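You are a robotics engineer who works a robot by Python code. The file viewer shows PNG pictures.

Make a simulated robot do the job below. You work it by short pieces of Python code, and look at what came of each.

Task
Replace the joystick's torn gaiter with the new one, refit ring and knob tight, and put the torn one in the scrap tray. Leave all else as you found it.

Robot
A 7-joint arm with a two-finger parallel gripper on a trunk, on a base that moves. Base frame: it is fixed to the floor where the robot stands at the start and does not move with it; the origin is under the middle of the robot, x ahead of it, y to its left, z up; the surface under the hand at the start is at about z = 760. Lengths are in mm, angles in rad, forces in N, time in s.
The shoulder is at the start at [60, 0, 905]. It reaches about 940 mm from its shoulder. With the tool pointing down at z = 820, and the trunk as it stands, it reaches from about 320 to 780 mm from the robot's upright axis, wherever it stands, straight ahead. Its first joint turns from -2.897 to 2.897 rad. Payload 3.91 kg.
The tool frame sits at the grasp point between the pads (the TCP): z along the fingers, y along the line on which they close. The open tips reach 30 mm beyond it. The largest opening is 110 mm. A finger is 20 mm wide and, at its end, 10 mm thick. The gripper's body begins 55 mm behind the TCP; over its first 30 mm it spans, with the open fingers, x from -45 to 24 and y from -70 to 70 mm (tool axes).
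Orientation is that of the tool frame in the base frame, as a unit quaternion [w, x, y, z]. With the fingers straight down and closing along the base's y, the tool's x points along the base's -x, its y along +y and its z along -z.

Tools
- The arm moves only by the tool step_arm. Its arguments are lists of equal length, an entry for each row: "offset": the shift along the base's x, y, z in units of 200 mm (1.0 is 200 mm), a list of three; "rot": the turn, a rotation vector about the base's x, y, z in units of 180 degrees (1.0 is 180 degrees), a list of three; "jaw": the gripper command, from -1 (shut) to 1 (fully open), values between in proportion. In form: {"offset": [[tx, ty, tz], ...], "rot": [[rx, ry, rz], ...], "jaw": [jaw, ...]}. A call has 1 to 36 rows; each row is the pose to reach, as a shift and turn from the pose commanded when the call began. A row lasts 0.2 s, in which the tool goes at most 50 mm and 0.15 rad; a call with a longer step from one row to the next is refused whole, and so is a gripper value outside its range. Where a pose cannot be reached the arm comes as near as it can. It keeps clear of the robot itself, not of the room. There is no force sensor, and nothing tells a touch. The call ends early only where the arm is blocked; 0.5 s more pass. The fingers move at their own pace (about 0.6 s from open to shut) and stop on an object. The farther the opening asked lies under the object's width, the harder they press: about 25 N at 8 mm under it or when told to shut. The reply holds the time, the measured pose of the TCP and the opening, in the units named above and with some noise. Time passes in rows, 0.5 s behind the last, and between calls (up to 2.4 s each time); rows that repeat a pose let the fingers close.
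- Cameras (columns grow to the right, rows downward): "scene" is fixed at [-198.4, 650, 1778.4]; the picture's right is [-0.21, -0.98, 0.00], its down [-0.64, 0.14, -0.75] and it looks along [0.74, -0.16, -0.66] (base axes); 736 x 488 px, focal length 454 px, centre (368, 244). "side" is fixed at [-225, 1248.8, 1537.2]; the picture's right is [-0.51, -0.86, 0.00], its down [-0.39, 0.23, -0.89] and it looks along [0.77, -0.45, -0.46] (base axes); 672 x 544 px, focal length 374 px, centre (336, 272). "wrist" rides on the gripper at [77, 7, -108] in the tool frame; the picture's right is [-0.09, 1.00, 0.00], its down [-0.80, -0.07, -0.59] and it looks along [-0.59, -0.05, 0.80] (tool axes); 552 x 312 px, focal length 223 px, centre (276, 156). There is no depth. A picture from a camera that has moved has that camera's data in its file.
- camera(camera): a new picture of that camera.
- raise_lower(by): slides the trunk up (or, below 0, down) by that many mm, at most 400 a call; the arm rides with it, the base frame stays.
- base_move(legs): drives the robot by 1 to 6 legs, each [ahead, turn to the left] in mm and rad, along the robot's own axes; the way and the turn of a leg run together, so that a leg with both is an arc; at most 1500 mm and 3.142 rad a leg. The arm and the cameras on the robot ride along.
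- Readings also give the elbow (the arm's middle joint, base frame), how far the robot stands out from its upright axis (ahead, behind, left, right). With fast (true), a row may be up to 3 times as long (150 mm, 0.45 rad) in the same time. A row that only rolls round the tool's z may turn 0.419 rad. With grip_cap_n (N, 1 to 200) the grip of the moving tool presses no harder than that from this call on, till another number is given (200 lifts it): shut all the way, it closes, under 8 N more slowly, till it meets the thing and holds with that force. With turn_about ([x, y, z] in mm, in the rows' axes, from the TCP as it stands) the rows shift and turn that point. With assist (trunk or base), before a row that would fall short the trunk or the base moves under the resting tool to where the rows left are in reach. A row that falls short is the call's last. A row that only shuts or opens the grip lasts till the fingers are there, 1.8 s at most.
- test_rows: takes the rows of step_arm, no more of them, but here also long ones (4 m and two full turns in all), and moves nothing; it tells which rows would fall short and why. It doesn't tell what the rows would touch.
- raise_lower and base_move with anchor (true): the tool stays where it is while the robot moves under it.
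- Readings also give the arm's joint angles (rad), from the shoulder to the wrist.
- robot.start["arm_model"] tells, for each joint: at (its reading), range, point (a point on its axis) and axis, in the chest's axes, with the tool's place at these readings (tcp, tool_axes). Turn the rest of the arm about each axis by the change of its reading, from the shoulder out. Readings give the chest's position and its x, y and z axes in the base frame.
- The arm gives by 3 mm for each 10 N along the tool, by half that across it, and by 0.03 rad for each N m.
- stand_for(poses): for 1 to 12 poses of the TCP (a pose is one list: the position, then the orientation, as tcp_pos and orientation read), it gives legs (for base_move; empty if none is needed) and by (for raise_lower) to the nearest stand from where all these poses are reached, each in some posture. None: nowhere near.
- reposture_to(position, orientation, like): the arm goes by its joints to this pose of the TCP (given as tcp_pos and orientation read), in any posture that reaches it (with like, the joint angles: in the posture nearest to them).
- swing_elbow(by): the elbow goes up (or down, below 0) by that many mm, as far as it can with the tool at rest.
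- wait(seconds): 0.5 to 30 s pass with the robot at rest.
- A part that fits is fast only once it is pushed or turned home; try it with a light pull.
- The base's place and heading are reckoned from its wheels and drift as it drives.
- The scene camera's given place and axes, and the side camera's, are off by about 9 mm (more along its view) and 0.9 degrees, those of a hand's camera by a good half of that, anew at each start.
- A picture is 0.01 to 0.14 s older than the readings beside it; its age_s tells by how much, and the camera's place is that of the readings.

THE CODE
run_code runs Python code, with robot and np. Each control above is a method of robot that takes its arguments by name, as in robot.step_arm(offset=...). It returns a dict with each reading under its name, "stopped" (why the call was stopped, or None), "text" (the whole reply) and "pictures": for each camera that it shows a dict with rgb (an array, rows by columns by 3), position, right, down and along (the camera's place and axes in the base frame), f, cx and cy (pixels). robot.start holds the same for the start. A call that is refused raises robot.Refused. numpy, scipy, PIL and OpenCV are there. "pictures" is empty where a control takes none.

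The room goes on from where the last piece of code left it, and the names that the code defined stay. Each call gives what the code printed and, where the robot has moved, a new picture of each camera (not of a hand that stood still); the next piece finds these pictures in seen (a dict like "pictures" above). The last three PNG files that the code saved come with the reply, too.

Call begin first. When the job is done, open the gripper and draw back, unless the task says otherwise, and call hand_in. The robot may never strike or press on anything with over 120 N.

Request:
begin()

```text
The code runs in /workdir/runs/start0.
clock: 0.0
tcp_pos: [468.8, 51.3, 1019.0]
orientation: [0.0, 0.0, 1.0, 0.0]
grip_width: 109.9
joint angles: [-0.049, 0.07, 0.079, 1.777, -0.005, 1.295, 0.129]
elbow: [125.1, 4.5, 1281.1]
trunk travel left (down, up): [-350.0, 260.0]
robot x, y, heading: [2.1, 0.4, -0.001]
stands out: [513.0, 250.0, 258.0, 258.0]
chest position: [-0.4, 0.4, 904.1]
chest axes: [[1.0, 0.0, 0.0], [0.0, 1.0, -0.0001], [0.0, 0.0001, 1.0]]
at 0 s; pictures: scene, wrist, side
```

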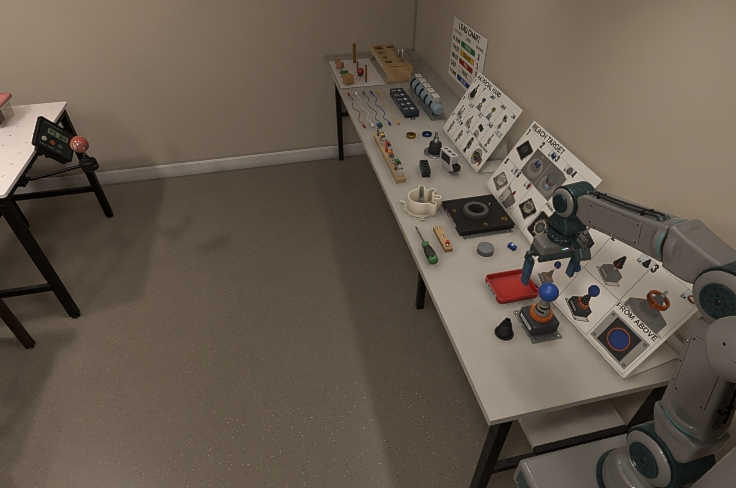

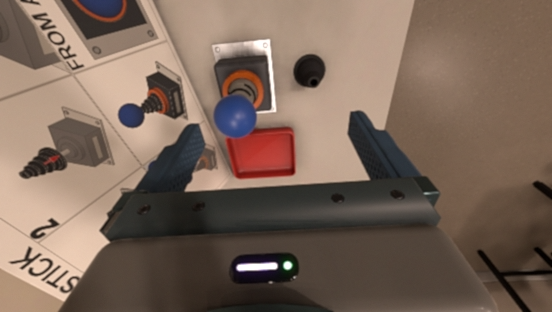

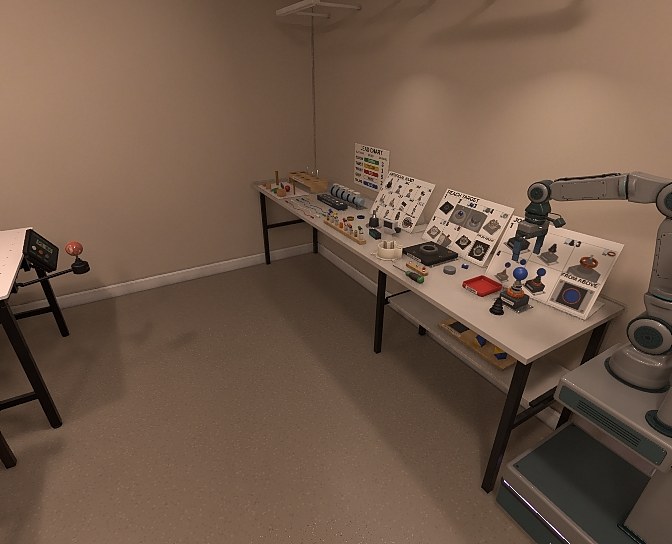

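```python
from PIL import Image
import cv2, json
S=robot.start
print(S.keys())
print(S['arm_model'])
for k,p in S['pictures'].items():
    print(k,{a:b for a,b in p.items() if a!='rgb'})
def crop(p,box,s,name):
    im=Image.fromarray(np.asarray(p['rgb']).astype(np.uint8))
    if box is not None: im=im.crop(box)
    im=im.resize((int(im.width*s),int(im.height*s)),Image.LANCZOS); im.save(name)
crop(S['pictures']['scene'],(470,170,720,390),4.5,'a.png')
crop(S['pictures']['side'],(440,190,640,330),6,'b.png')
crop(S['pictures']['wrist'],None,2.5,'c.png')
```

```text
dict_keys(['stopped', 'text', 'clock', 'tcp_pos', 'orientation', 'grip_width', 'joint angles', 'elbow', 'trunk travel left (down, up)', 'robot x, y, heading', 'stands out', 'chest position', 'chest axes', 'pictures', 'arm_model'])
{'at': [-0.04922, 0.06946, 0.07802, 1.77657, -0.00541, 1.29573, 0.12846], 'range': [[-2.86234, 2.86234], [-1.46608, 2.05949], [-2.56563, 2.56563], [0.03491, 2.56563], [-2.86234, 2.86234], [-2.00713, 2.00713], [-3.00197, 3.00197]], 'point': [[60.0, -0.1, -159.9], [60.0, -0.1, 0.1], [67.9, 0.3, 113.8], [123.7, 6.0, 376.5], [240.8, 20.9, 382.5], [468.0, 50.3, 317.9], [468.0, 50.3, 247.9]], 'axis': [[0.0, 0.0001, -1.0], [-0.0493, 0.9988, 0.0001], [0.0692, 0.0033, 0.9976], [-0.1267, 0.9919, 0.0055], [0.9545, 0.1234, -0.2715], [-0.1282, 0.9918, 0.0003], [0.0, 0.0003, -1.0]], 'slides': [False, False, False, False, False, False, False], 'tcp': [468.0, 50.3, 112.9], 'tool_axes': [[-1.0, 0.0, 0.0], [0.0, 1.0, 0.0003], [0.0, 0.0003, -1.0]]}
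scene {'position': array([-198.4,  650. , 1778.4]), 'right': array([-0.2139, -0.9769,  0.    ]), 'down': array([-0.6417,  0.1405, -0.754 ]), 'along': array([ 0.7365, -0.1612, -0.6569]), 'f': 454.2, 'cx': 368.0, 'cy': 244.0, 'age_s': 0.102}
wrist {'position': array([ 391.9,   58.1, 1124.7]), 'right': array([0.0892, 0.996 , 0.0015]), 'down': array([ 0.8009, -0.0726,  0.5945]), 'along': array([ 0.5922, -0.0518, -0.8041]), 'f': 222.9, 'cx': 276.0, 'cy': 156.0, 'age_s': 0.029}
side {'position': array([-225. , 1248.8, 1537.2]), 'right': array([-0.5057, -0.8627,  0.    ]), 'down': array([-0.3949,  0.2315, -0.8891]), 'along': array([ 0.767 , -0.4496, -0.4578]), 'f': 374.2, 'cx': 336.0, 'cy': 272.0, 'age_s': 0.102}
at 0 s; pictures: a.png, b.png, c.png
```

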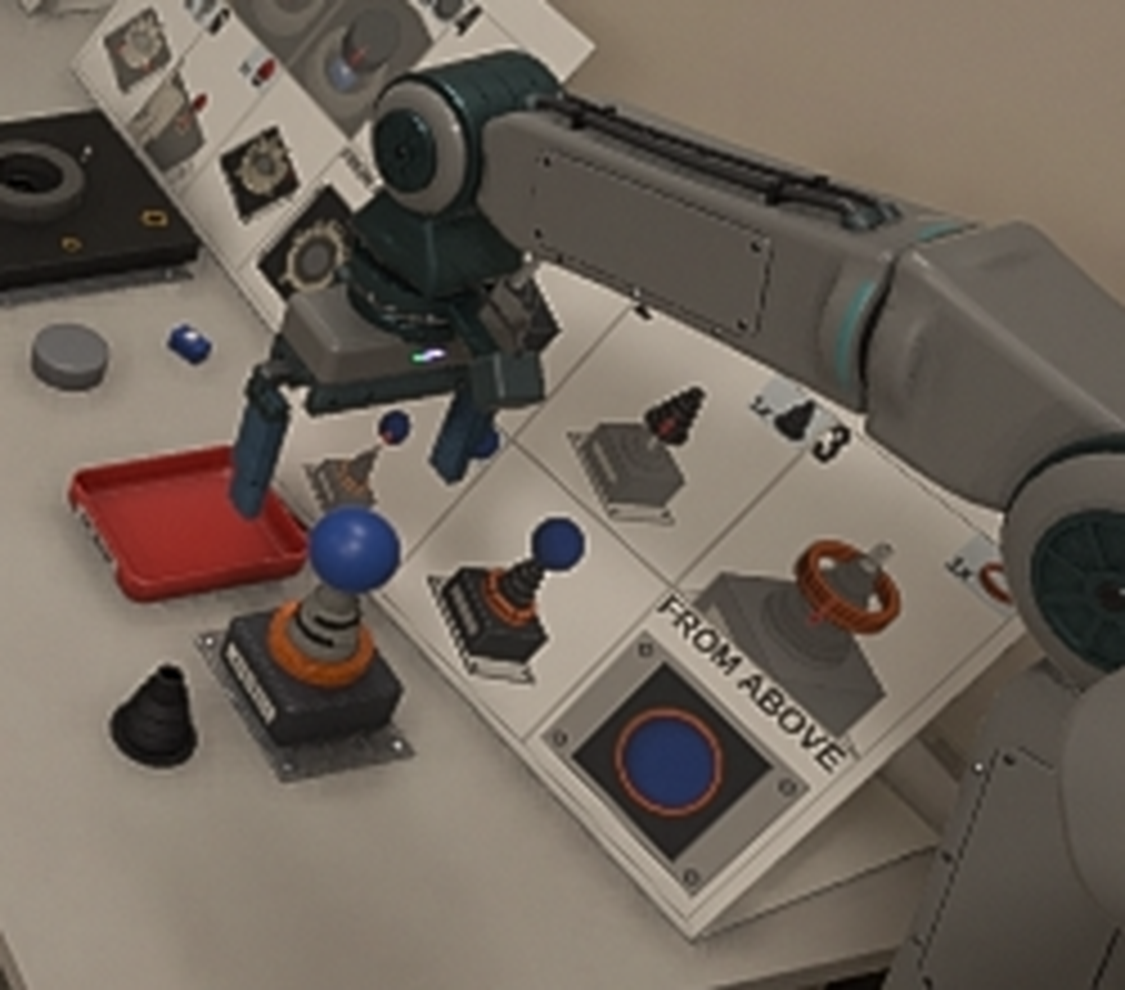

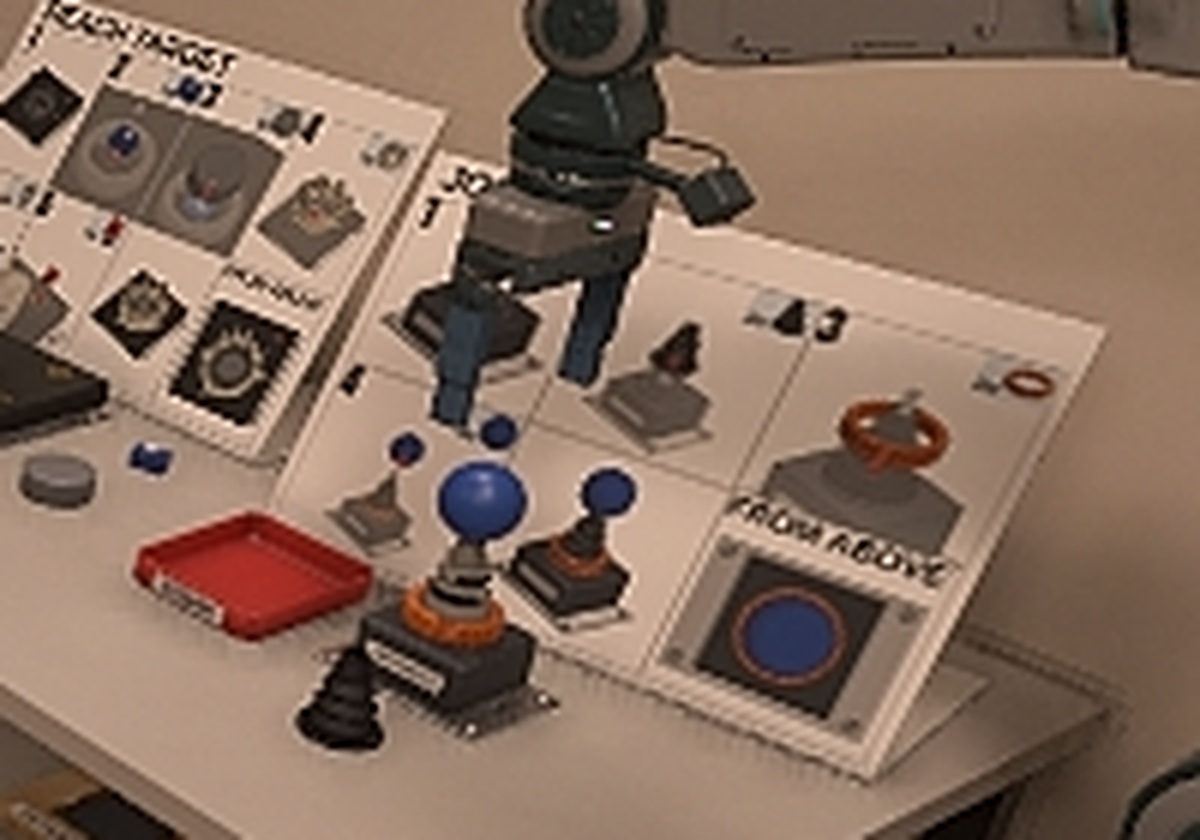

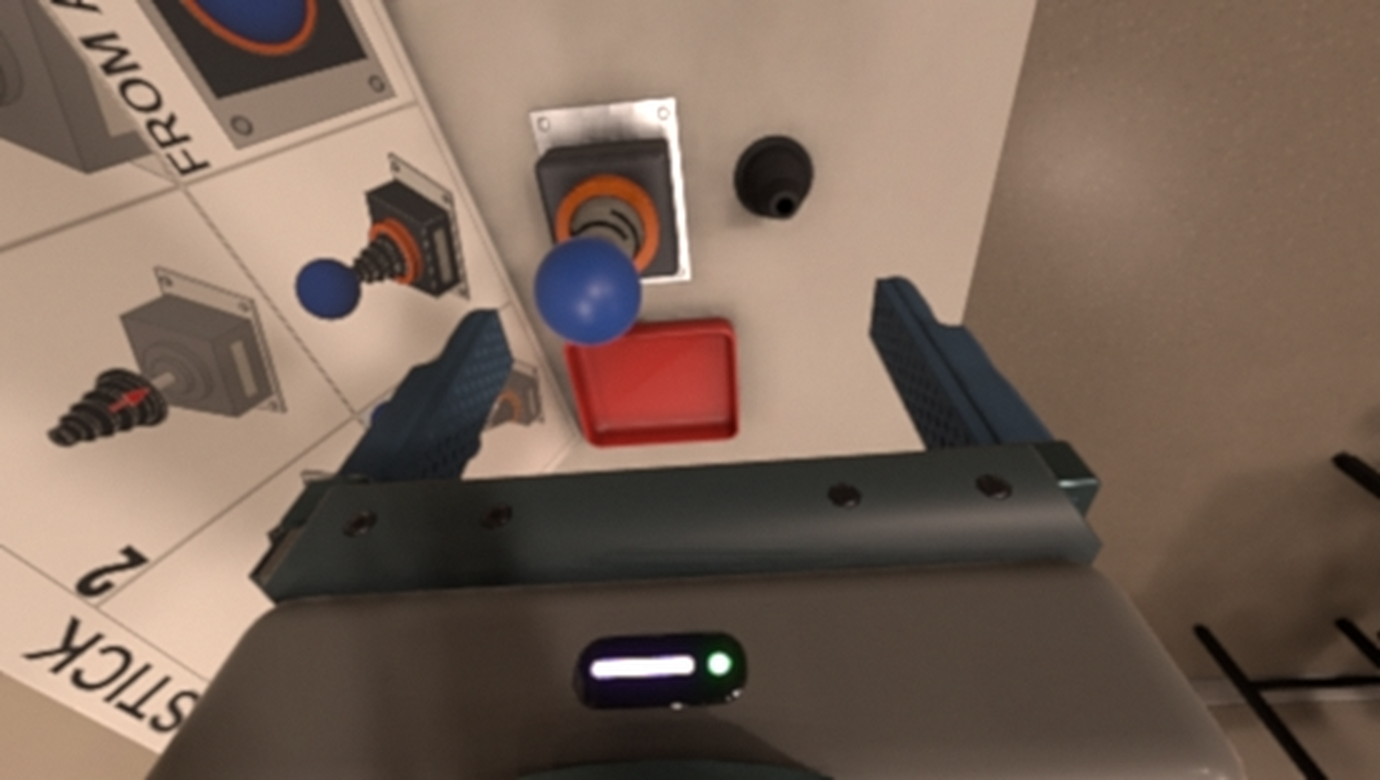

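```python
from scipy.spatial.transform import Rotation as Rot
np.set_printoptions(precision=2,suppress=True,linewidth=150)
def ray(p,u,v):
    d=np.array(p['along'])+np.array(p['right'])*(u-p['cx'])/p['f']+np.array(p['down'])*(v-p['cy'])/p['f']
    return np.array(p['position'],float),d/np.linalg.norm(d)
def tri(obs):
    A=np.zeros((3,3));b=np.zeros(3)
    for p,u,v in obs:
        o,d=ray(p,u,v);M=np.eye(3)-np.outer(d,d);A+=M;b+=M@o
    X=np.linalg.solve(A,b)
    res=[np.linalg.norm(np.cross(X-ray(p,u,v)[0],ray(p,u,v)[1])) for p,u,v in obs]
    return X,np.array(res)
def onz(p,u,v,z):
    o,d=ray(p,u,v);return o+d*(z-o[2])/d[2]
def proj(p,X):
    q=np.asarray(X,float)-p['position']
    z=q@p['along']
    return np.stack([p['cx']+p['f']*(q@p['right'])/z,p['cy']+p['f']*(q@p['down'])/z],-1)
P=S['pictures'];sc,wr,sd=P['scene'],P['wrist'],P['side']
print('knob',tri([(wr,235,116),(sc,548.7,292),(sd,520.3,273.3)]))
print('newg top',tri([(wr,314,82),(sc,507.5,319),(sd,499,298)]))
print('newg base',onz(wr,309.5,70.5,762),onz(sc,504,331,762))
for n,uv in dict(a=(212,44),b=(270,39),c=(276,112)).items(): print('plate',onz(wr,*uv,762))
for uv in [(227,137),(294,128),(296,175),(235,178)]: print('tray',onz(wr,*uv,775))
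for uv in [(486,279),(522,269),(540,290),(499,302)]: print('tray sc',onz(sc,*uv,775))
for uv in [(624,378),(553,305),(490,423),(668,381)]: print('board/table',onz(sc,*uv,760))
print('board top corner',tri([(sc,697,307),(sd,624,244)]))
print('board bottom corner',tri([(sc,624,378),(sd,585,320)]))
```

```text
knob (array([512.24,  -1.91, 878.28]), array([3.16, 2.15, 1.94]))
newg top (array([505.34, 104.64, 803.24]), array([3.66, 1.3 , 3.23]))
newg base [496.78 102.29 762.  ] [498.63 108.65 762.  ]
plate [445.87 -40.95 762.  ]
plate [446.95  44.94 762.  ]
plate [562.77  43.35 762.  ]
tray [598.15 -50.09 775.  ]
tray [590.42  73.12 775.  ]
tray [702.22  72.67 775.  ]
tray [698.99 -55.47 775.  ]
tray sc [687.79  82.81 775.  ]
tray sc [704.79 -46.36 775.  ]
tray sc [609.66 -57.34 775.  ]
tray sc [591.42  83.79 775.  ]
board/table [ 295.68 -126.36  760.  ]
board/table [558.11 -75.66 760.  ]
board/table [256.5  256.94 760.  ]
board/table [ 264.16 -229.9   760.  ]
board top corner (array([ 280.92, -168.34, 1045.54]), array([4.61, 4.61]))
board bottom corner (array([ 307.76, -145.32,  735.13]), array([0.01, 0.01]))
at 0 s; pictures: none, as the robot has not moved
```

```python
def q2R(q): return Rot.from_quat([q[1],q[2],q[3],q[0]])
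def R2q(R):
    x,y,z,w=R.as_quat(); return [w,x,y,z]
R0=q2R([0,0,1,0])
def RZ(deg): return Rot.from_euler('z',deg,degrees=True)
def down(deg): return RZ(deg)*R0
class St: pass
st=St(); st.p=np.array(S['tcp_pos'],float); st.R=R0; st.jaw=1.0; st.last=S
def show(r,tag=''):
    Rm=q2R(r['orientation']); e=(Rm*st.R.inv()).as_rotvec()
    print(tag,'t',r['clock'],'tcp',r['tcp_pos'],'err',np.array(r['tcp_pos'])-st.p,'rerr(deg)',np.degrees(e),'w',r['grip_width'],'j',np.array(r['joint angles']),'STOP:' if r['stopped'] else '',r['stopped'] or '')
def rows(poses,jaws,tag='',quiet=False,**kw):
    off=[list((np.array(p)-st.p)/200) for p,R in poses]
    rot=[list((R*st.R.inv()).as_rotvec()/np.pi) for p,R in poses]
    r=robot.step_arm(offset=off,rot=rot,jaw=[float(j) for j in jaws],**kw)
    st.p=np.array(poses[-1][0],float); st.R=poses[-1][1]; st.jaw=jaws[-1]; st.last=r
    if not quiet or r['stopped']: show(r,tag)
    if r['stopped']: print(r['text'])
    return r
def w2j(w): return float(np.clip(w/55-1,-1,1))
def go(p=None,R=None,w=None,v=30,wr=0.12,hold=0,tag='',quiet=False,**kw):
    p=st.p.copy() if p is None else np.array(p,float); R=st.R if R is None else R
    j=st.jaw if w is None else w2j(w)
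    rv=(R*st.R.inv()).as_rotvec(); d=p-st.p
    n=int(max(1,np.ceil(np.linalg.norm(d)/v),np.ceil(np.linalg.norm(rv)/wr)))
    p0,Ra=st.p.copy(),st.R
    poses=[(p0+d*(i+1)/n,Rot.from_rotvec(rv*(i+1)/n)*Ra) for i in range(n)]+[(p,R)]*hold
    for i in range(0,len(poses),36):
        ch=poses[i:i+36]
        r=rows(ch,[j]*len(ch),tag,quiet,**kw)
        if r['stopped']: break
    return r
def cam(n='wrist'):
    return robot.camera(camera=n)['pictures'][n]
r=go([468,90,1050]); 
r=go([450,90,1030],Rot.from_euler('x',-25,degrees=True)*down(-90))
print(r['text'])
p=cam(); crop(p,None,2.5,'a.png')
```

```text
t 0.9 tcp [467.2, 89.5, 1048.9] err [-0.8 -0.5 -1.1] rerr(deg) [-0.11  0.    0.  ] w 109.9 j [-0.1   0.07  0.12  1.68 -0.01  1.39  0.23]  
 t 4.2 tcp [449.5, 91.0, 1030.6] err [-0.5  1.   0.6] rerr(deg) [-0.16 -0.16  0.04] w 109.9 j [-0.29  0.11  0.15  1.75 -0.41  1.49  2.09]  
clock: 4.2
tcp_pos: [449.5, 91.0, 1030.6]
orientation: [0.155, 0.69, 0.69, -0.153]
grip_width: 109.9
joint angles: [-0.288, 0.113, 0.152, 1.747, -0.414, 1.485, 2.087]
elbow: [133.2, 30.1, 1277.9]
joints allow a turn about the tool's z of: [0.873, -5.061]
trunk travel left (down, up): [-350.0, 260.0]
robot x, y, heading: [2.1, 0.4, -0.001]
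stands out: [519.0, 250.0, 258.0, 258.0]
chest position: [-0.5, 0.3, 904.1]
chest axes: [[1.0, 0.0, 0.0002], [0.0, 1.0, 0.0], [-0.0002, 0.0, 1.0]]
at 4 s; pictures: scene, wrist, side, a.png
```

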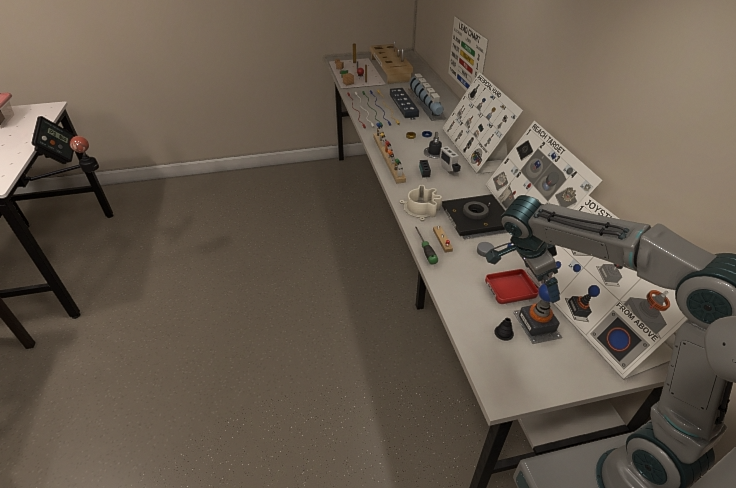

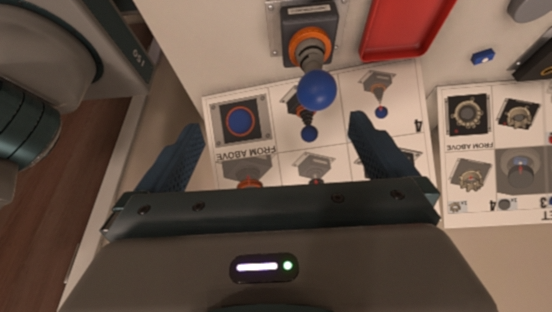

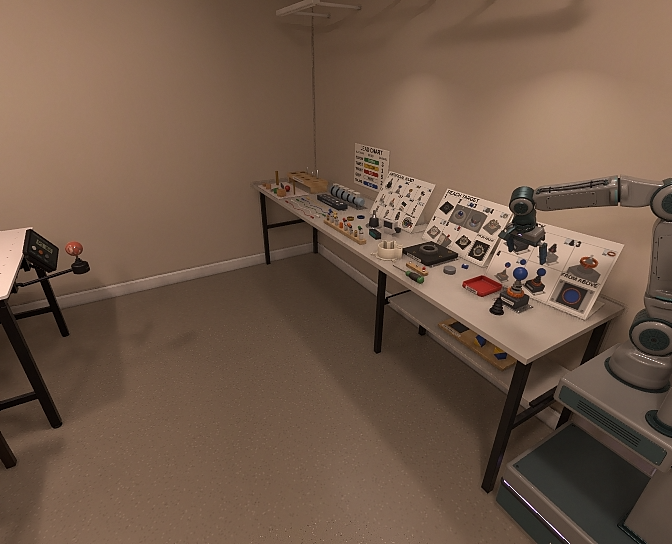

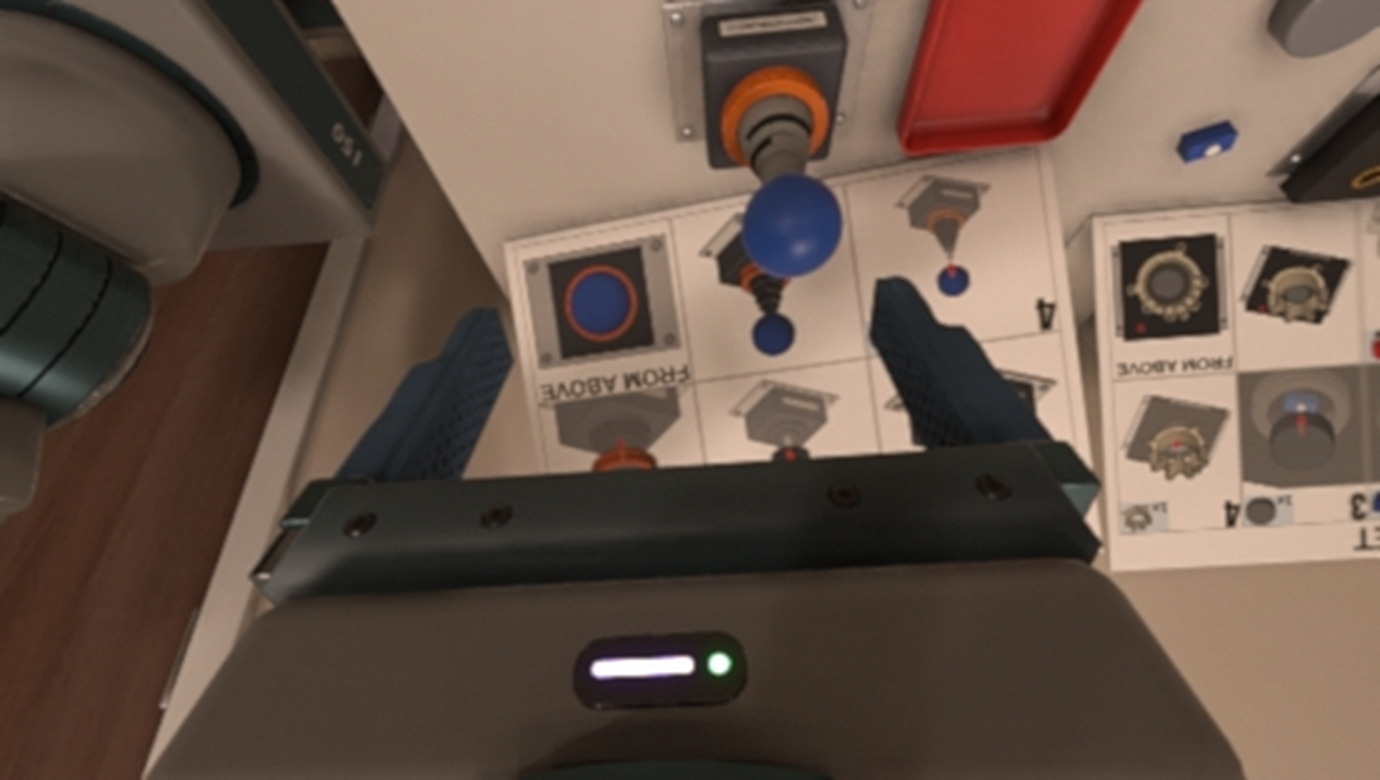

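```python
views=[p]
r=go([470,-10,1030],Rot.from_euler('x',-48,degrees=True)*down(-90))
p=cam(); views.append(p)
im=Image.fromarray(p['rgb'][:200,100:460]).rotate(180).resize((1440,800),Image.LANCZOS); im.save('a.png')
```

```text
t 5.4 tcp [469.2, -10.4, 1027.9] err [-0.8 -0.4 -2.1] rerr(deg) [-0.06  0.15 -0.07] w 109.9 j [-0.26  0.16  0.08  1.83 -0.79  1.53  2.11]
at 5 s; pictures: scene, wrist, side, a.png
```

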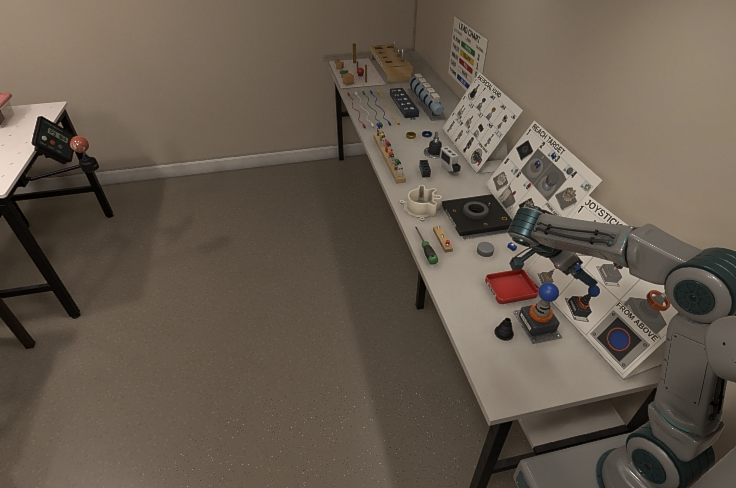

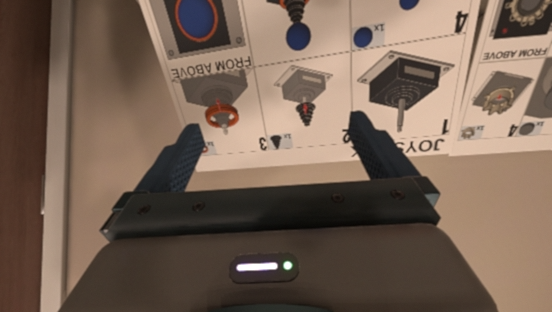

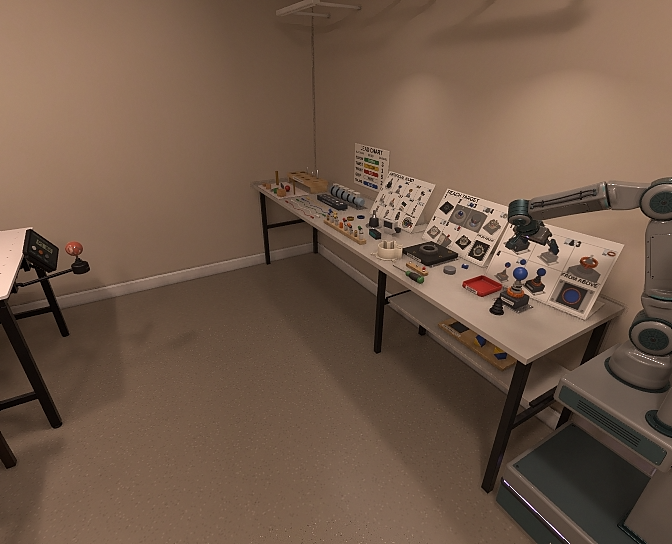

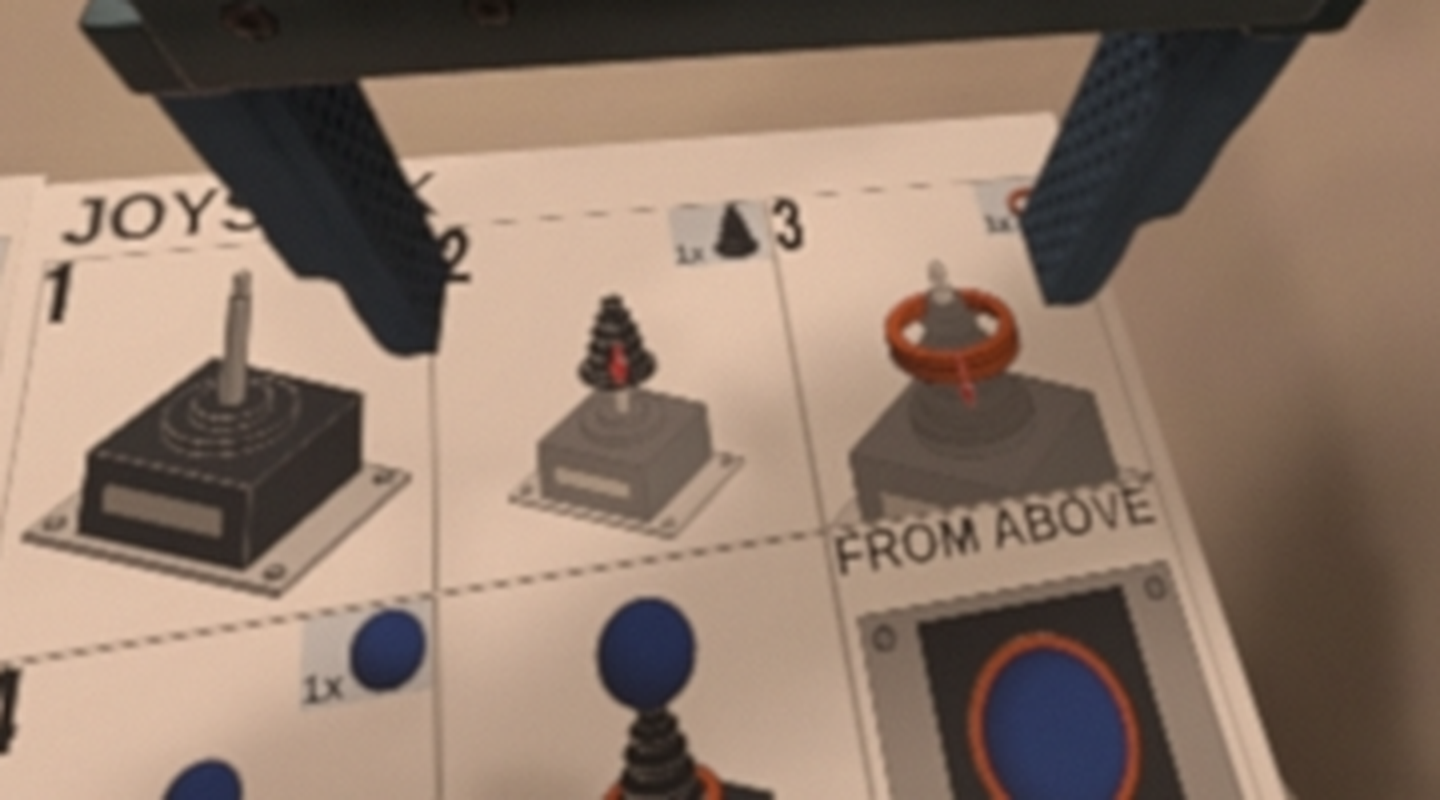

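```python
r=go([520,-10,975],Rot.from_euler('x',-33,degrees=True)*down(-90))
p=cam(); views.append(p)
im=Image.fromarray(p['rgb'][:200,100:460]).rotate(180).resize((1440,800),Image.LANCZOS); im.save('a.png')
r=go([505,20,960],down(-90),hold=2)
p=cam(); views.append(p)
im=Image.fromarray(p['rgb'][:200,100:460]).resize((1440,800),Image.LANCZOS); im.save('b.png')
```

```text
t 6.5 tcp [517.6, -11.5, 973.0] err [-2.4 -1.5 -2. ] rerr(deg) [-0.03 -0.2  -0.11] w 109.9 j [-0.17  0.27  0.06  1.75 -0.59  1.32  2.01]  
 t 7.9 tcp [505.1, 19.1, 960.4] err [ 0.1 -0.9  0.4] rerr(deg) [-0.24 -0.08 -0.08] w 109.9 j [ 0.04  0.19  0.09  1.79 -0.02  1.15  1.64]
at 8 s; pictures: scene, wrist, side, a.png, b.png
```

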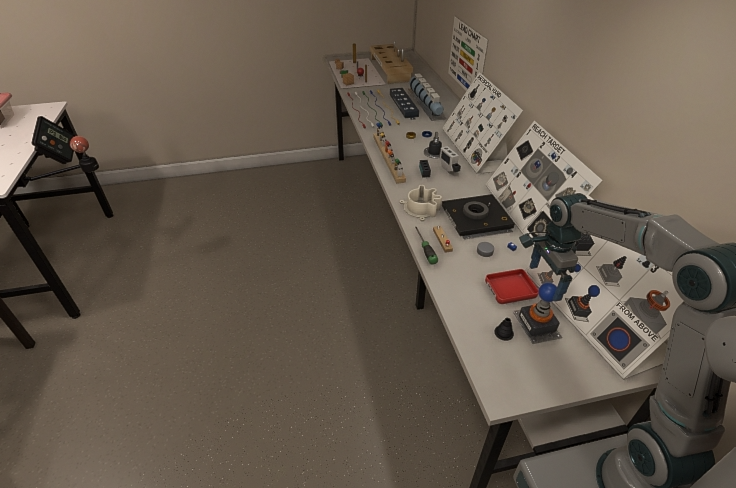

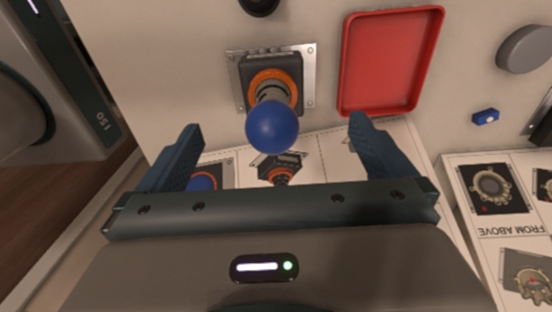

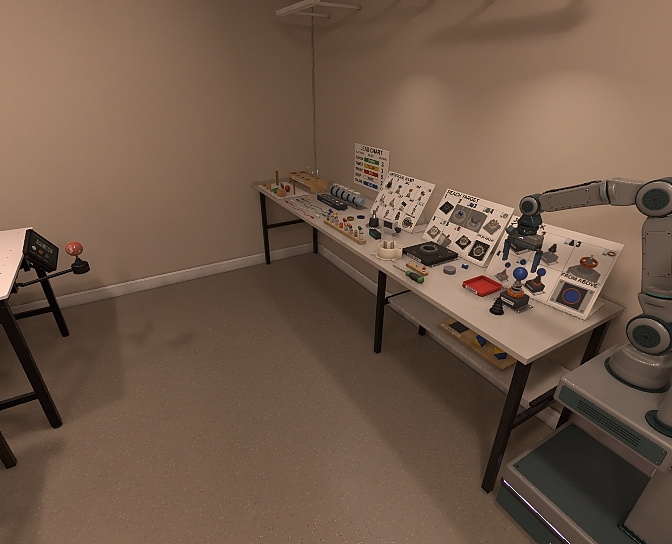

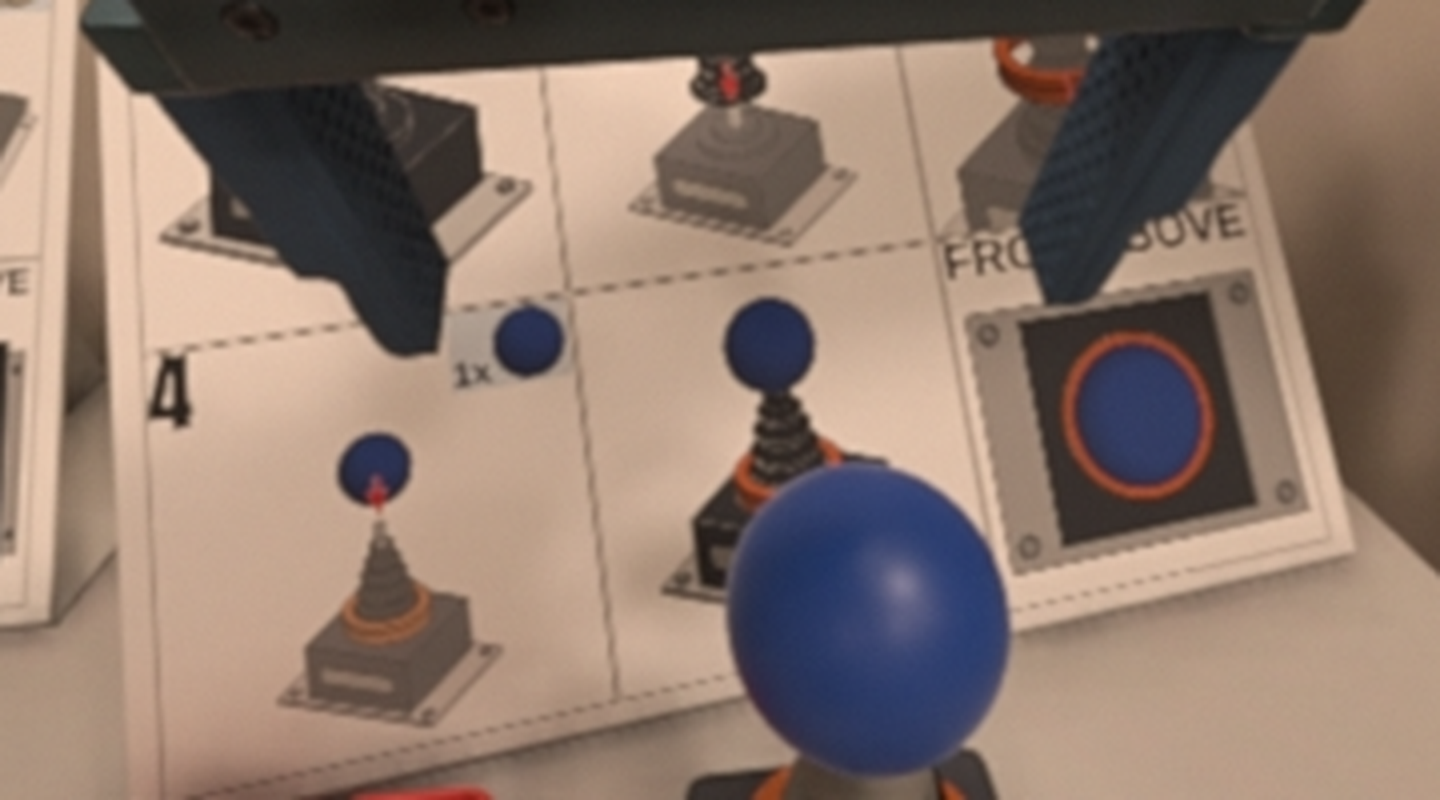

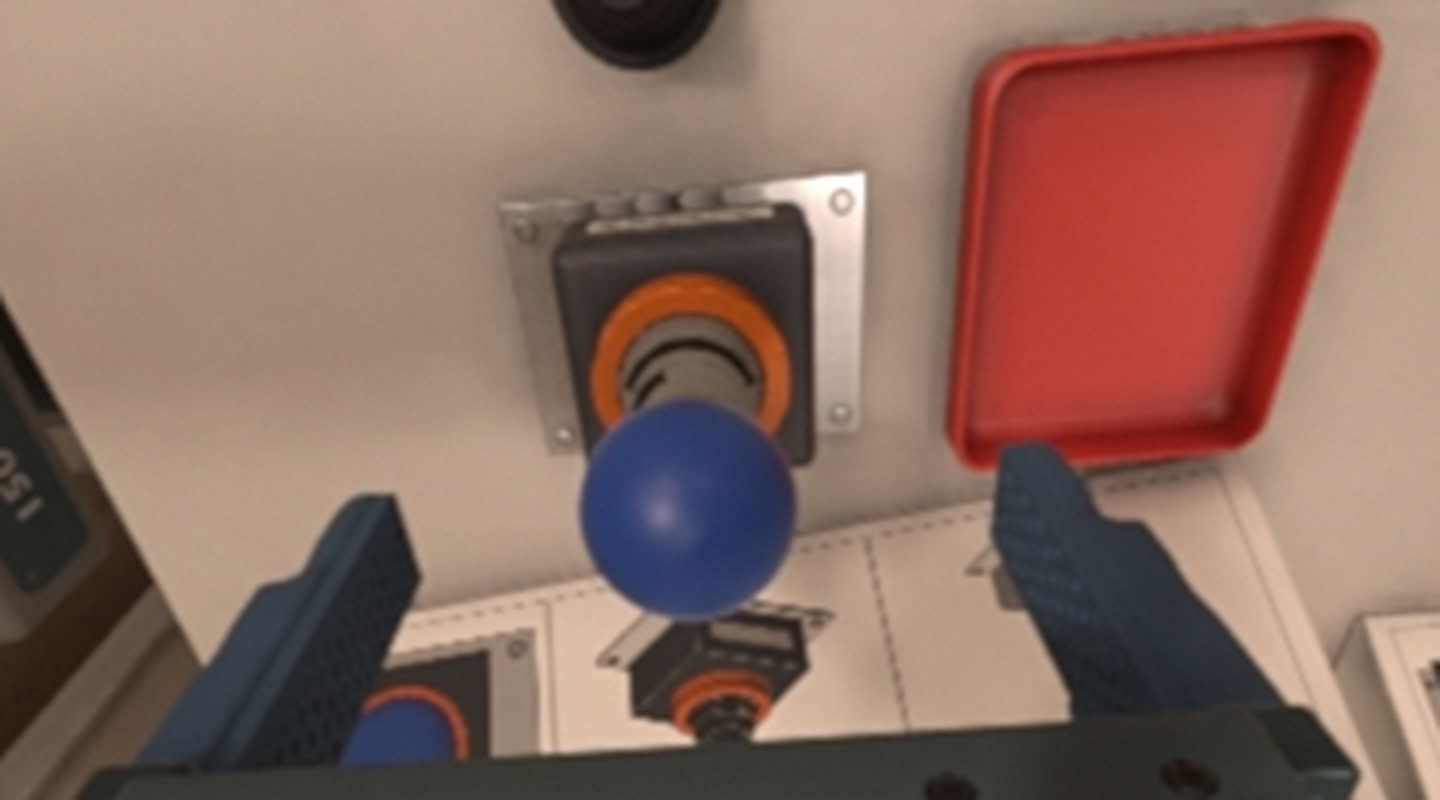

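```python
cal=[]
def snap(lst=None):
    robot.wait(seconds=0.5)
    r=robot.camera(camera='wrist'); p=r['pictures']['wrist']; p['tcp']=np.array(r['tcp_pos']) if 'tcp_pos' in r else None; p['q']=r.get('orientation'); p['cmd']=(st.p.copy(),st.R)
    if lst is not None: lst.append(p)
    return p
snap(cal)
for yaw,pos in [(-150,[508,0,955]),(-90,[508,0,930]),(-30,[508,0,955]),(30,[508,0,930]),(90,[508,0,975]),(150,[508,0,945]),(60,[480,10,1000]),(0,[470,50,950]),(0,[500,60,1020])]:
    go(pos,down(yaw),quiet=True); snap(cal)
def sheet(ps,name,cols=3,box=(0,0,552,312),s=1):
    w,h=int((box[2]-box[0])*s),int((box[3]-box[1])*s)
    im=Image.new('RGB',(w*cols,h*((len(ps)+cols-1)//cols)))
    for i,p in enumerate(ps): im.paste(Image.fromarray(p['rgb']).crop(box).resize((w,h),Image.LANCZOS),(w*(i%cols),h*(i//cols)))
    im.save(name)
sheet(cal,'a.png',3,(100,0,460,200),1.4)
print(cal[-1]['tcp'],cal[-1]['q'])
```

```text
None None
at 32 s; pictures: scene, wrist, side, a.png
```

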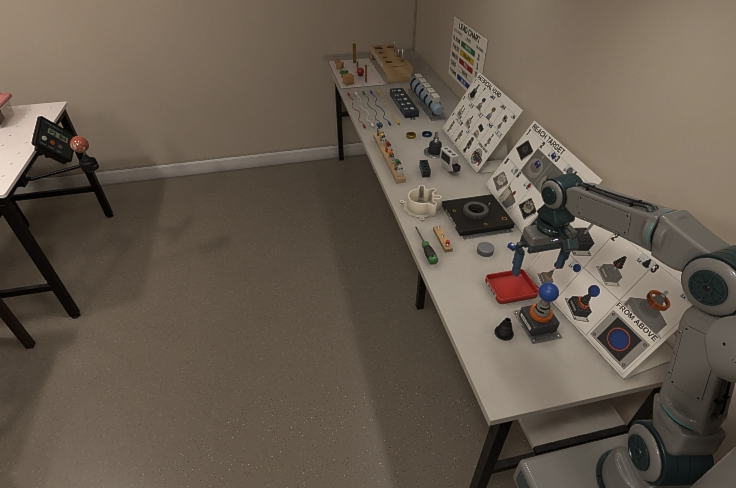

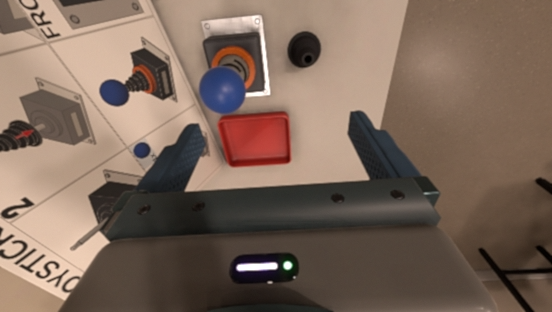

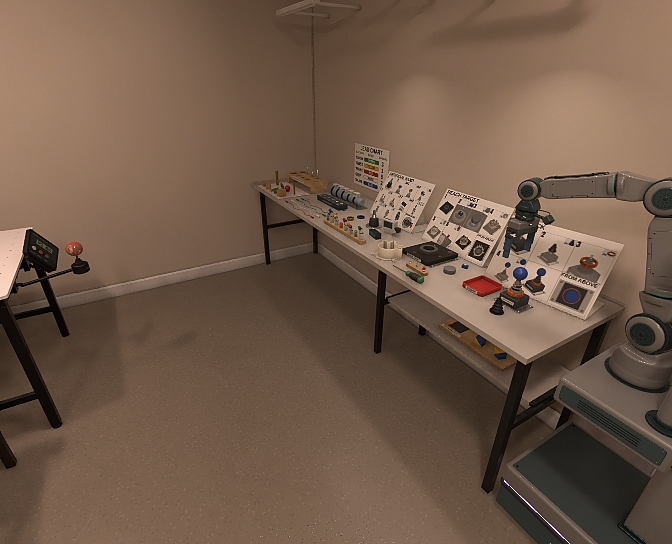

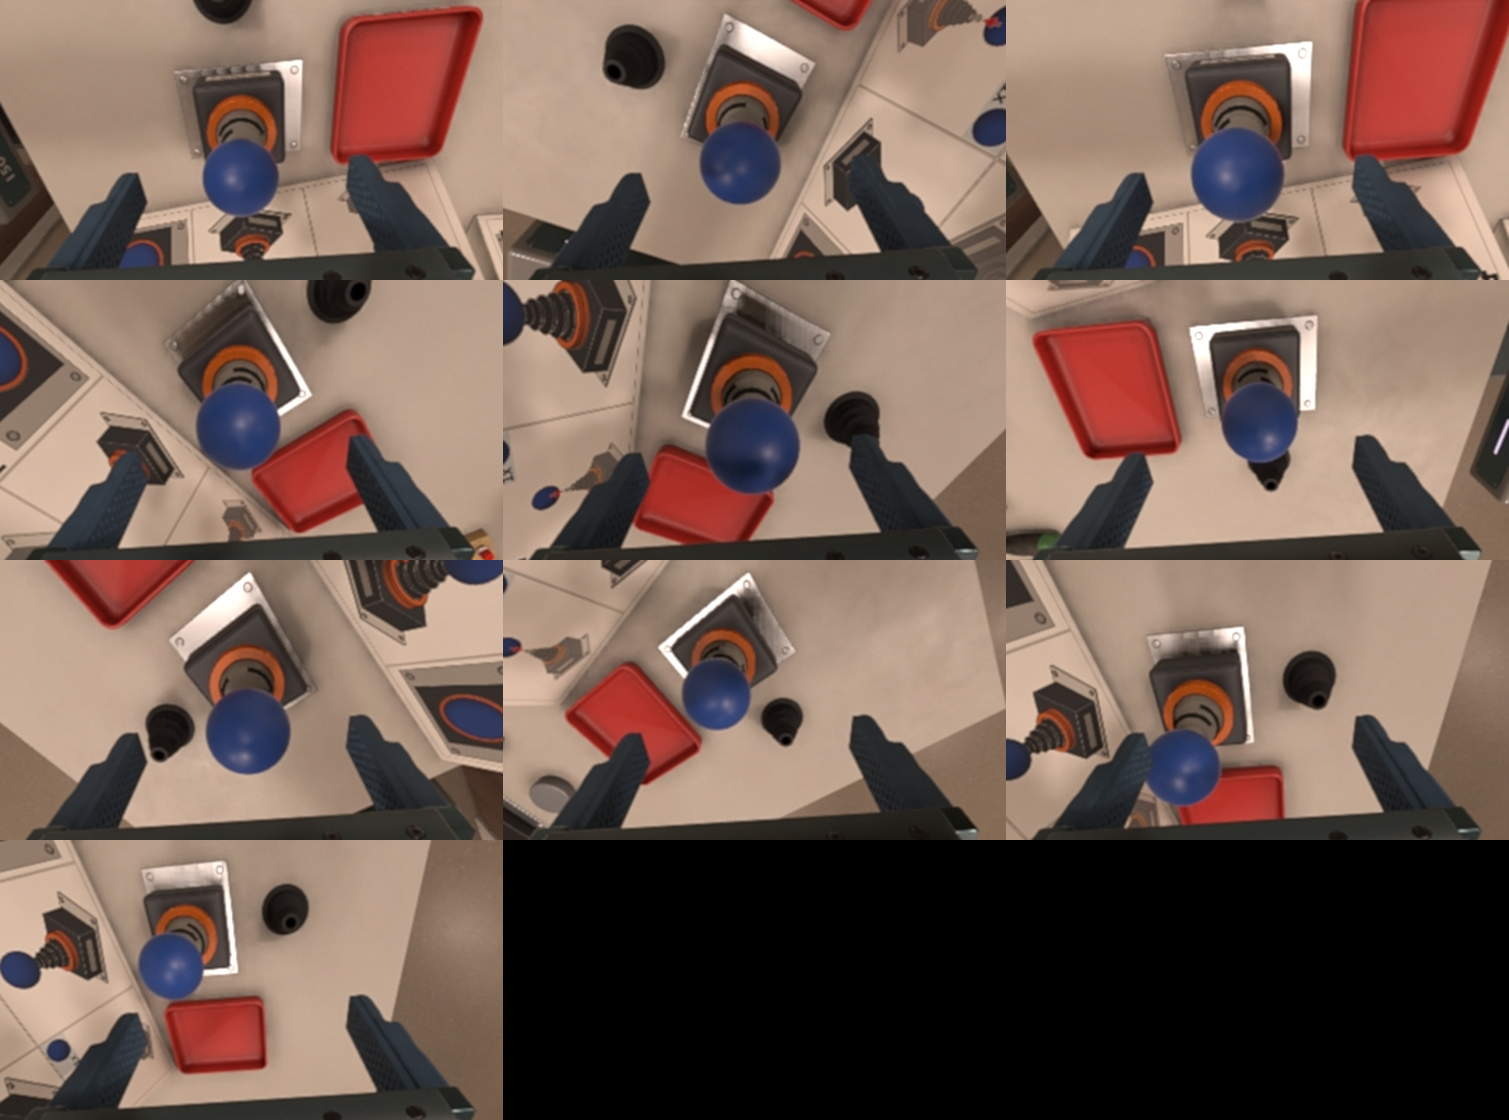

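```python
from scipy import ndimage as ndi
from scipy.optimize import least_squares
def ball_contour(p,X0):
    im=p['rgb'].astype(float)
    bl=(im[...,2]-im[...,0])/(im.sum(-1)+20)
    c=proj(p,X0); rad=p['f']*24/np.linalg.norm(X0-p['position'])
    m=(bl>0.05); m=ndi.binary_fill_holes(ndi.binary_opening(m,iterations=1))
    lab,n=ndi.label(m); l=lab[int(c[1]),int(c[0])]
    mm=lab==l
    yy,xx=np.mgrid[:m.shape[0],:m.shape[1]]
    mm&=(np.hypot(xx-c[0],yy-c[1])<rad*1.4)
    cy,cx=ndi.center_of_mass(mm); r0=np.sqrt(mm.sum()/np.pi)
    pts=[]
    for a in np.radians(np.arange(0,360,6)):
        t=np.arange(r0-6,r0+6,0.1); u=cx+t*np.cos(a); v=cy+t*np.sin(a)
        prof=np.stack([ndi.map_coordinates(im[...,k],[v,u],order=3) for k in range(3)],1)
        g=np.linalg.norm(ndi.gaussian_filter1d(prof,5,axis=0,order=1,mode='nearest'),axis=1)
        i=np.argmax(g)
        if 5<i<len(t)-6: pts.append((u[i]+0.5,v[i]+0.5))
    return np.array(pts)
B0=np.array([510,-1,878.])
bv=cal+[views[0],views[2],S['pictures']['wrist']]
conts=[ball_contour(p,B0) for p in bv]
def fix(p,c):
    Rc=np.stack([p['right'],p['down'],p['along']],1)
    U,_,Vt=np.linalg.svd(Rc);Rc=U@Vt
    Rn=Rc@Rot.from_rotvec(c[3:6]).as_matrix()
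    q=dict(p); q['position']=np.array(p['position'])+Rc@c[:3]; q['right'],q['down'],q['along']=Rn.T
    q['f']=p['f']*(1+c[6]); q['k1']=c[7]
    return q
def rays(q,uv):
    uv=np.atleast_2d(np.array(uv,float)); x=(uv[:,0]-q['cx'])/q['f']; y=(uv[:,1]-q['cy'])/q['f']
    s=1+q.get('k1',0)*(x*x+y*y)
    d=np.outer(x*s,q['right'])+np.outer(y*s,q['down'])+q['along']
    return d/np.linalg.norm(d,axis=1)[:,None]
def resid(x):
    out=[]
    for p,c in zip(bv,conts):
        q=fix(p,x[:8]); d=rays(q,c); w=x[8:11]-q['position']; D=np.linalg.norm(w)
        out.append((np.arccos(np.clip(d@w/D,-1,1))-np.arcsin(x[11]/D))*q['f'])
    out.append(x[:3]/5); out.append(x[3:6]/0.01); out.append(x[6:8]/np.array([0.003,0.02]))
    return np.concatenate(out)
sol=least_squares(resid,np.r_[np.zeros(8),B0,23],loss='soft_l1',f_scale=0.4,x_scale='jac')
x=sol.x; print(x[:3],np.degrees(x[3:6]),x[6:8]*100,x[8:]); 
i=0
for c in conts:
    print(np.round(np.median(np.abs(sol.fun[i:i+len(c)])),2),end=' '); i+=len(c)
CAL=x[:8].copy(); BALL=x[8:11].copy()
```

```text
[ 0.61  0.79 -7.73] [ 0.28  0.26 -0.5 ] [-1.65  5.13] [501.1    0.24 890.39  25.66]
0.52 0.52 1.3 0.74 0.35 0.74 0.66 0.8 0.67 0.55 0.82 1.02 0.63
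at 32 s; pictures: none, as the robot has not moved
```

```python
from PIL import ImageDraw
def overlay(p,ptsets,box,s):
    im=Image.fromarray(p['rgb']).crop(box).resize((int((box[2]-box[0])*s),int((box[3]-box[1])*s)),Image.BICUBIC)
    d=ImageDraw.Draw(im)
    for pts,col in ptsets:
        for u,v in np.atleast_2d(pts):
            a,b=(u-box[0])*s,(v-box[1])*s; d.ellipse([a-1,b-1,a+1,b+1],fill=col)
    return im
def tile(ims,name,cols):
    w,h=ims[0].size; im=Image.new('RGB',(w*cols,h*((len(ims)+cols-1)//cols)))
    for i,a in enumerate(ims): im.paste(a,(w*(i%cols),h*(i//cols)))
    im.save(name)
ims=[]
i=0
for p,c in zip(bv,conts):
    m=c.mean(0).astype(int); ims.append(overlay(p,[(c,'yellow')],(m[0]-45,m[1]-45,m[0]+45,m[1]+45),3.3))
    f=sol.fun[i:i+len(c)]; i+=len(c); n=c-c.mean(0); n/=np.linalg.norm(n,axis=1)[:,None]
    s_=least_squares(lambda z:np.c_[n,np.ones(len(n))]@z-f,np.zeros(3),loss='soft_l1',f_scale=0.3)
    print(s_.x,np.median(np.abs(s_.fun)))
tile(ims,'a.png',5)
for p in cal:
    pc,Rc=p['cmd']; print(Rc.inv().apply(p['position']-pc),Rc.inv().apply(p['along'])*100,Rc.inv().apply(p['right'])*100)
for k in range(6):
    r=robot.wait(seconds=0.5); print(r['tcp_pos'],r['orientation'],r['chest position'],r['robot x, y, heading'],robot.camera(camera='wrist')['pictures']['wrist']['position'])
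```

```text
[-0.37 -0.33 -0.07] 0.2766882495478462
[ 0.02  0.65 -0.35] 0.1736505010912125
[1.5  0.07 0.11] 0.39314570572158564
[-0.16 -0.08  0.72] 0.7838060212536363
[ 0.06  0.05 -0.12] 0.29658895794417317
[ 0.58 -0.43  0.67] 0.551297701036459
[-0.6   0.75 -0.12] 0.14488783237875436
[-0.84 -0.39  0.48] 0.5889353649088596
[-0.63  0.02 -0.17] 0.16810753803711606
[0.49 0.02 0.53] 0.6075893905839975
[ 0.4  -0.73 -1.37] 0.9765430019619135
[ 3.67 -5.31 -5.14] 1.9111887001175558
[ 0.89 -0.56  0.28] 0.41679862422089387
[  76.9    6.4 -106.4] [-59.41  -5.19  80.27] [-8.96 99.6  -0.19]
[  75.65    7.77 -106.5 ] [-59.09  -5.18  80.51] [-8.67 99.62  0.05]
[  76.5    7.8 -105.9] [-59.05  -5.29  80.53] [-8.86 99.6   0.05]
[  78.21    6.46 -105.6 ] [-59.4   -5.21  80.28] [-8.78 99.62 -0.03]
[  77.6     6.58 -104.9 ] [-59.3   -5.05  80.36] [-8.7  99.61 -0.16]
[  78.4    7.7 -107. ] [-59.42  -5.11  80.27] [-8.91 99.6  -0.26]
[  78.09    6.65 -107.  ] [-59.54  -4.77  80.2 ] [-8.66 99.62 -0.49]
[  76.61    6.69 -106.6 ] [-58.95  -5.33  80.6 ] [-8.64 99.63  0.26]
[  78.6    5.8 -106.2] [-59.32  -5.53  80.32] [-8.97 99.59  0.24]
[  76.1    7.8 -107.8] [-59.24  -5.57  80.37] [-8.98 99.6   0.28]
[500.5, 58.6, 1020.5] [0.0, -0.001, 1.0, -0.002] [-0.4, 0.4, 904.0] [2.1, 0.4, -0.001] [ 423.9   67.8 1127.7]
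[500.5, 58.6, 1020.6] [0.0, -0.001, 1.0, -0.002] [-0.4, 0.4, 904.0] [2.1, 0.4, -0.001] [ 423.9   67.8 1127.7]
[500.5, 58.6, 1020.5] [0.0, -0.001, 1.0, -0.002] [-0.4, 0.4, 904.0] [2.1, 0.4, -0.001] [ 423.9   67.8 1127.7]
[500.5, 58.6, 1020.5] [0.0, -0.001, 1.0, -0.002] [-0.4, 0.4, 904.0] [2.1, 0.4, -0.001] [ 423.9   67.8 1127.7]
[500.5, 58.6, 1020.5] [0.0, -0.001, 1.0, -0.002] [-0.4, 0.4, 904.0] [2.1, 0.4, -0.001] [ 423.9   67.8 1127.7]
[500.5, 58.6, 1020.5] [0.0, -0.001, 1.0, -0.002] [-0.4, 0.4, 904.0] [2.1, 0.4, -0.001] [ 423.9   67.8 1127.7]
at 35 s; pictures: scene, wrist, side, a.png
```

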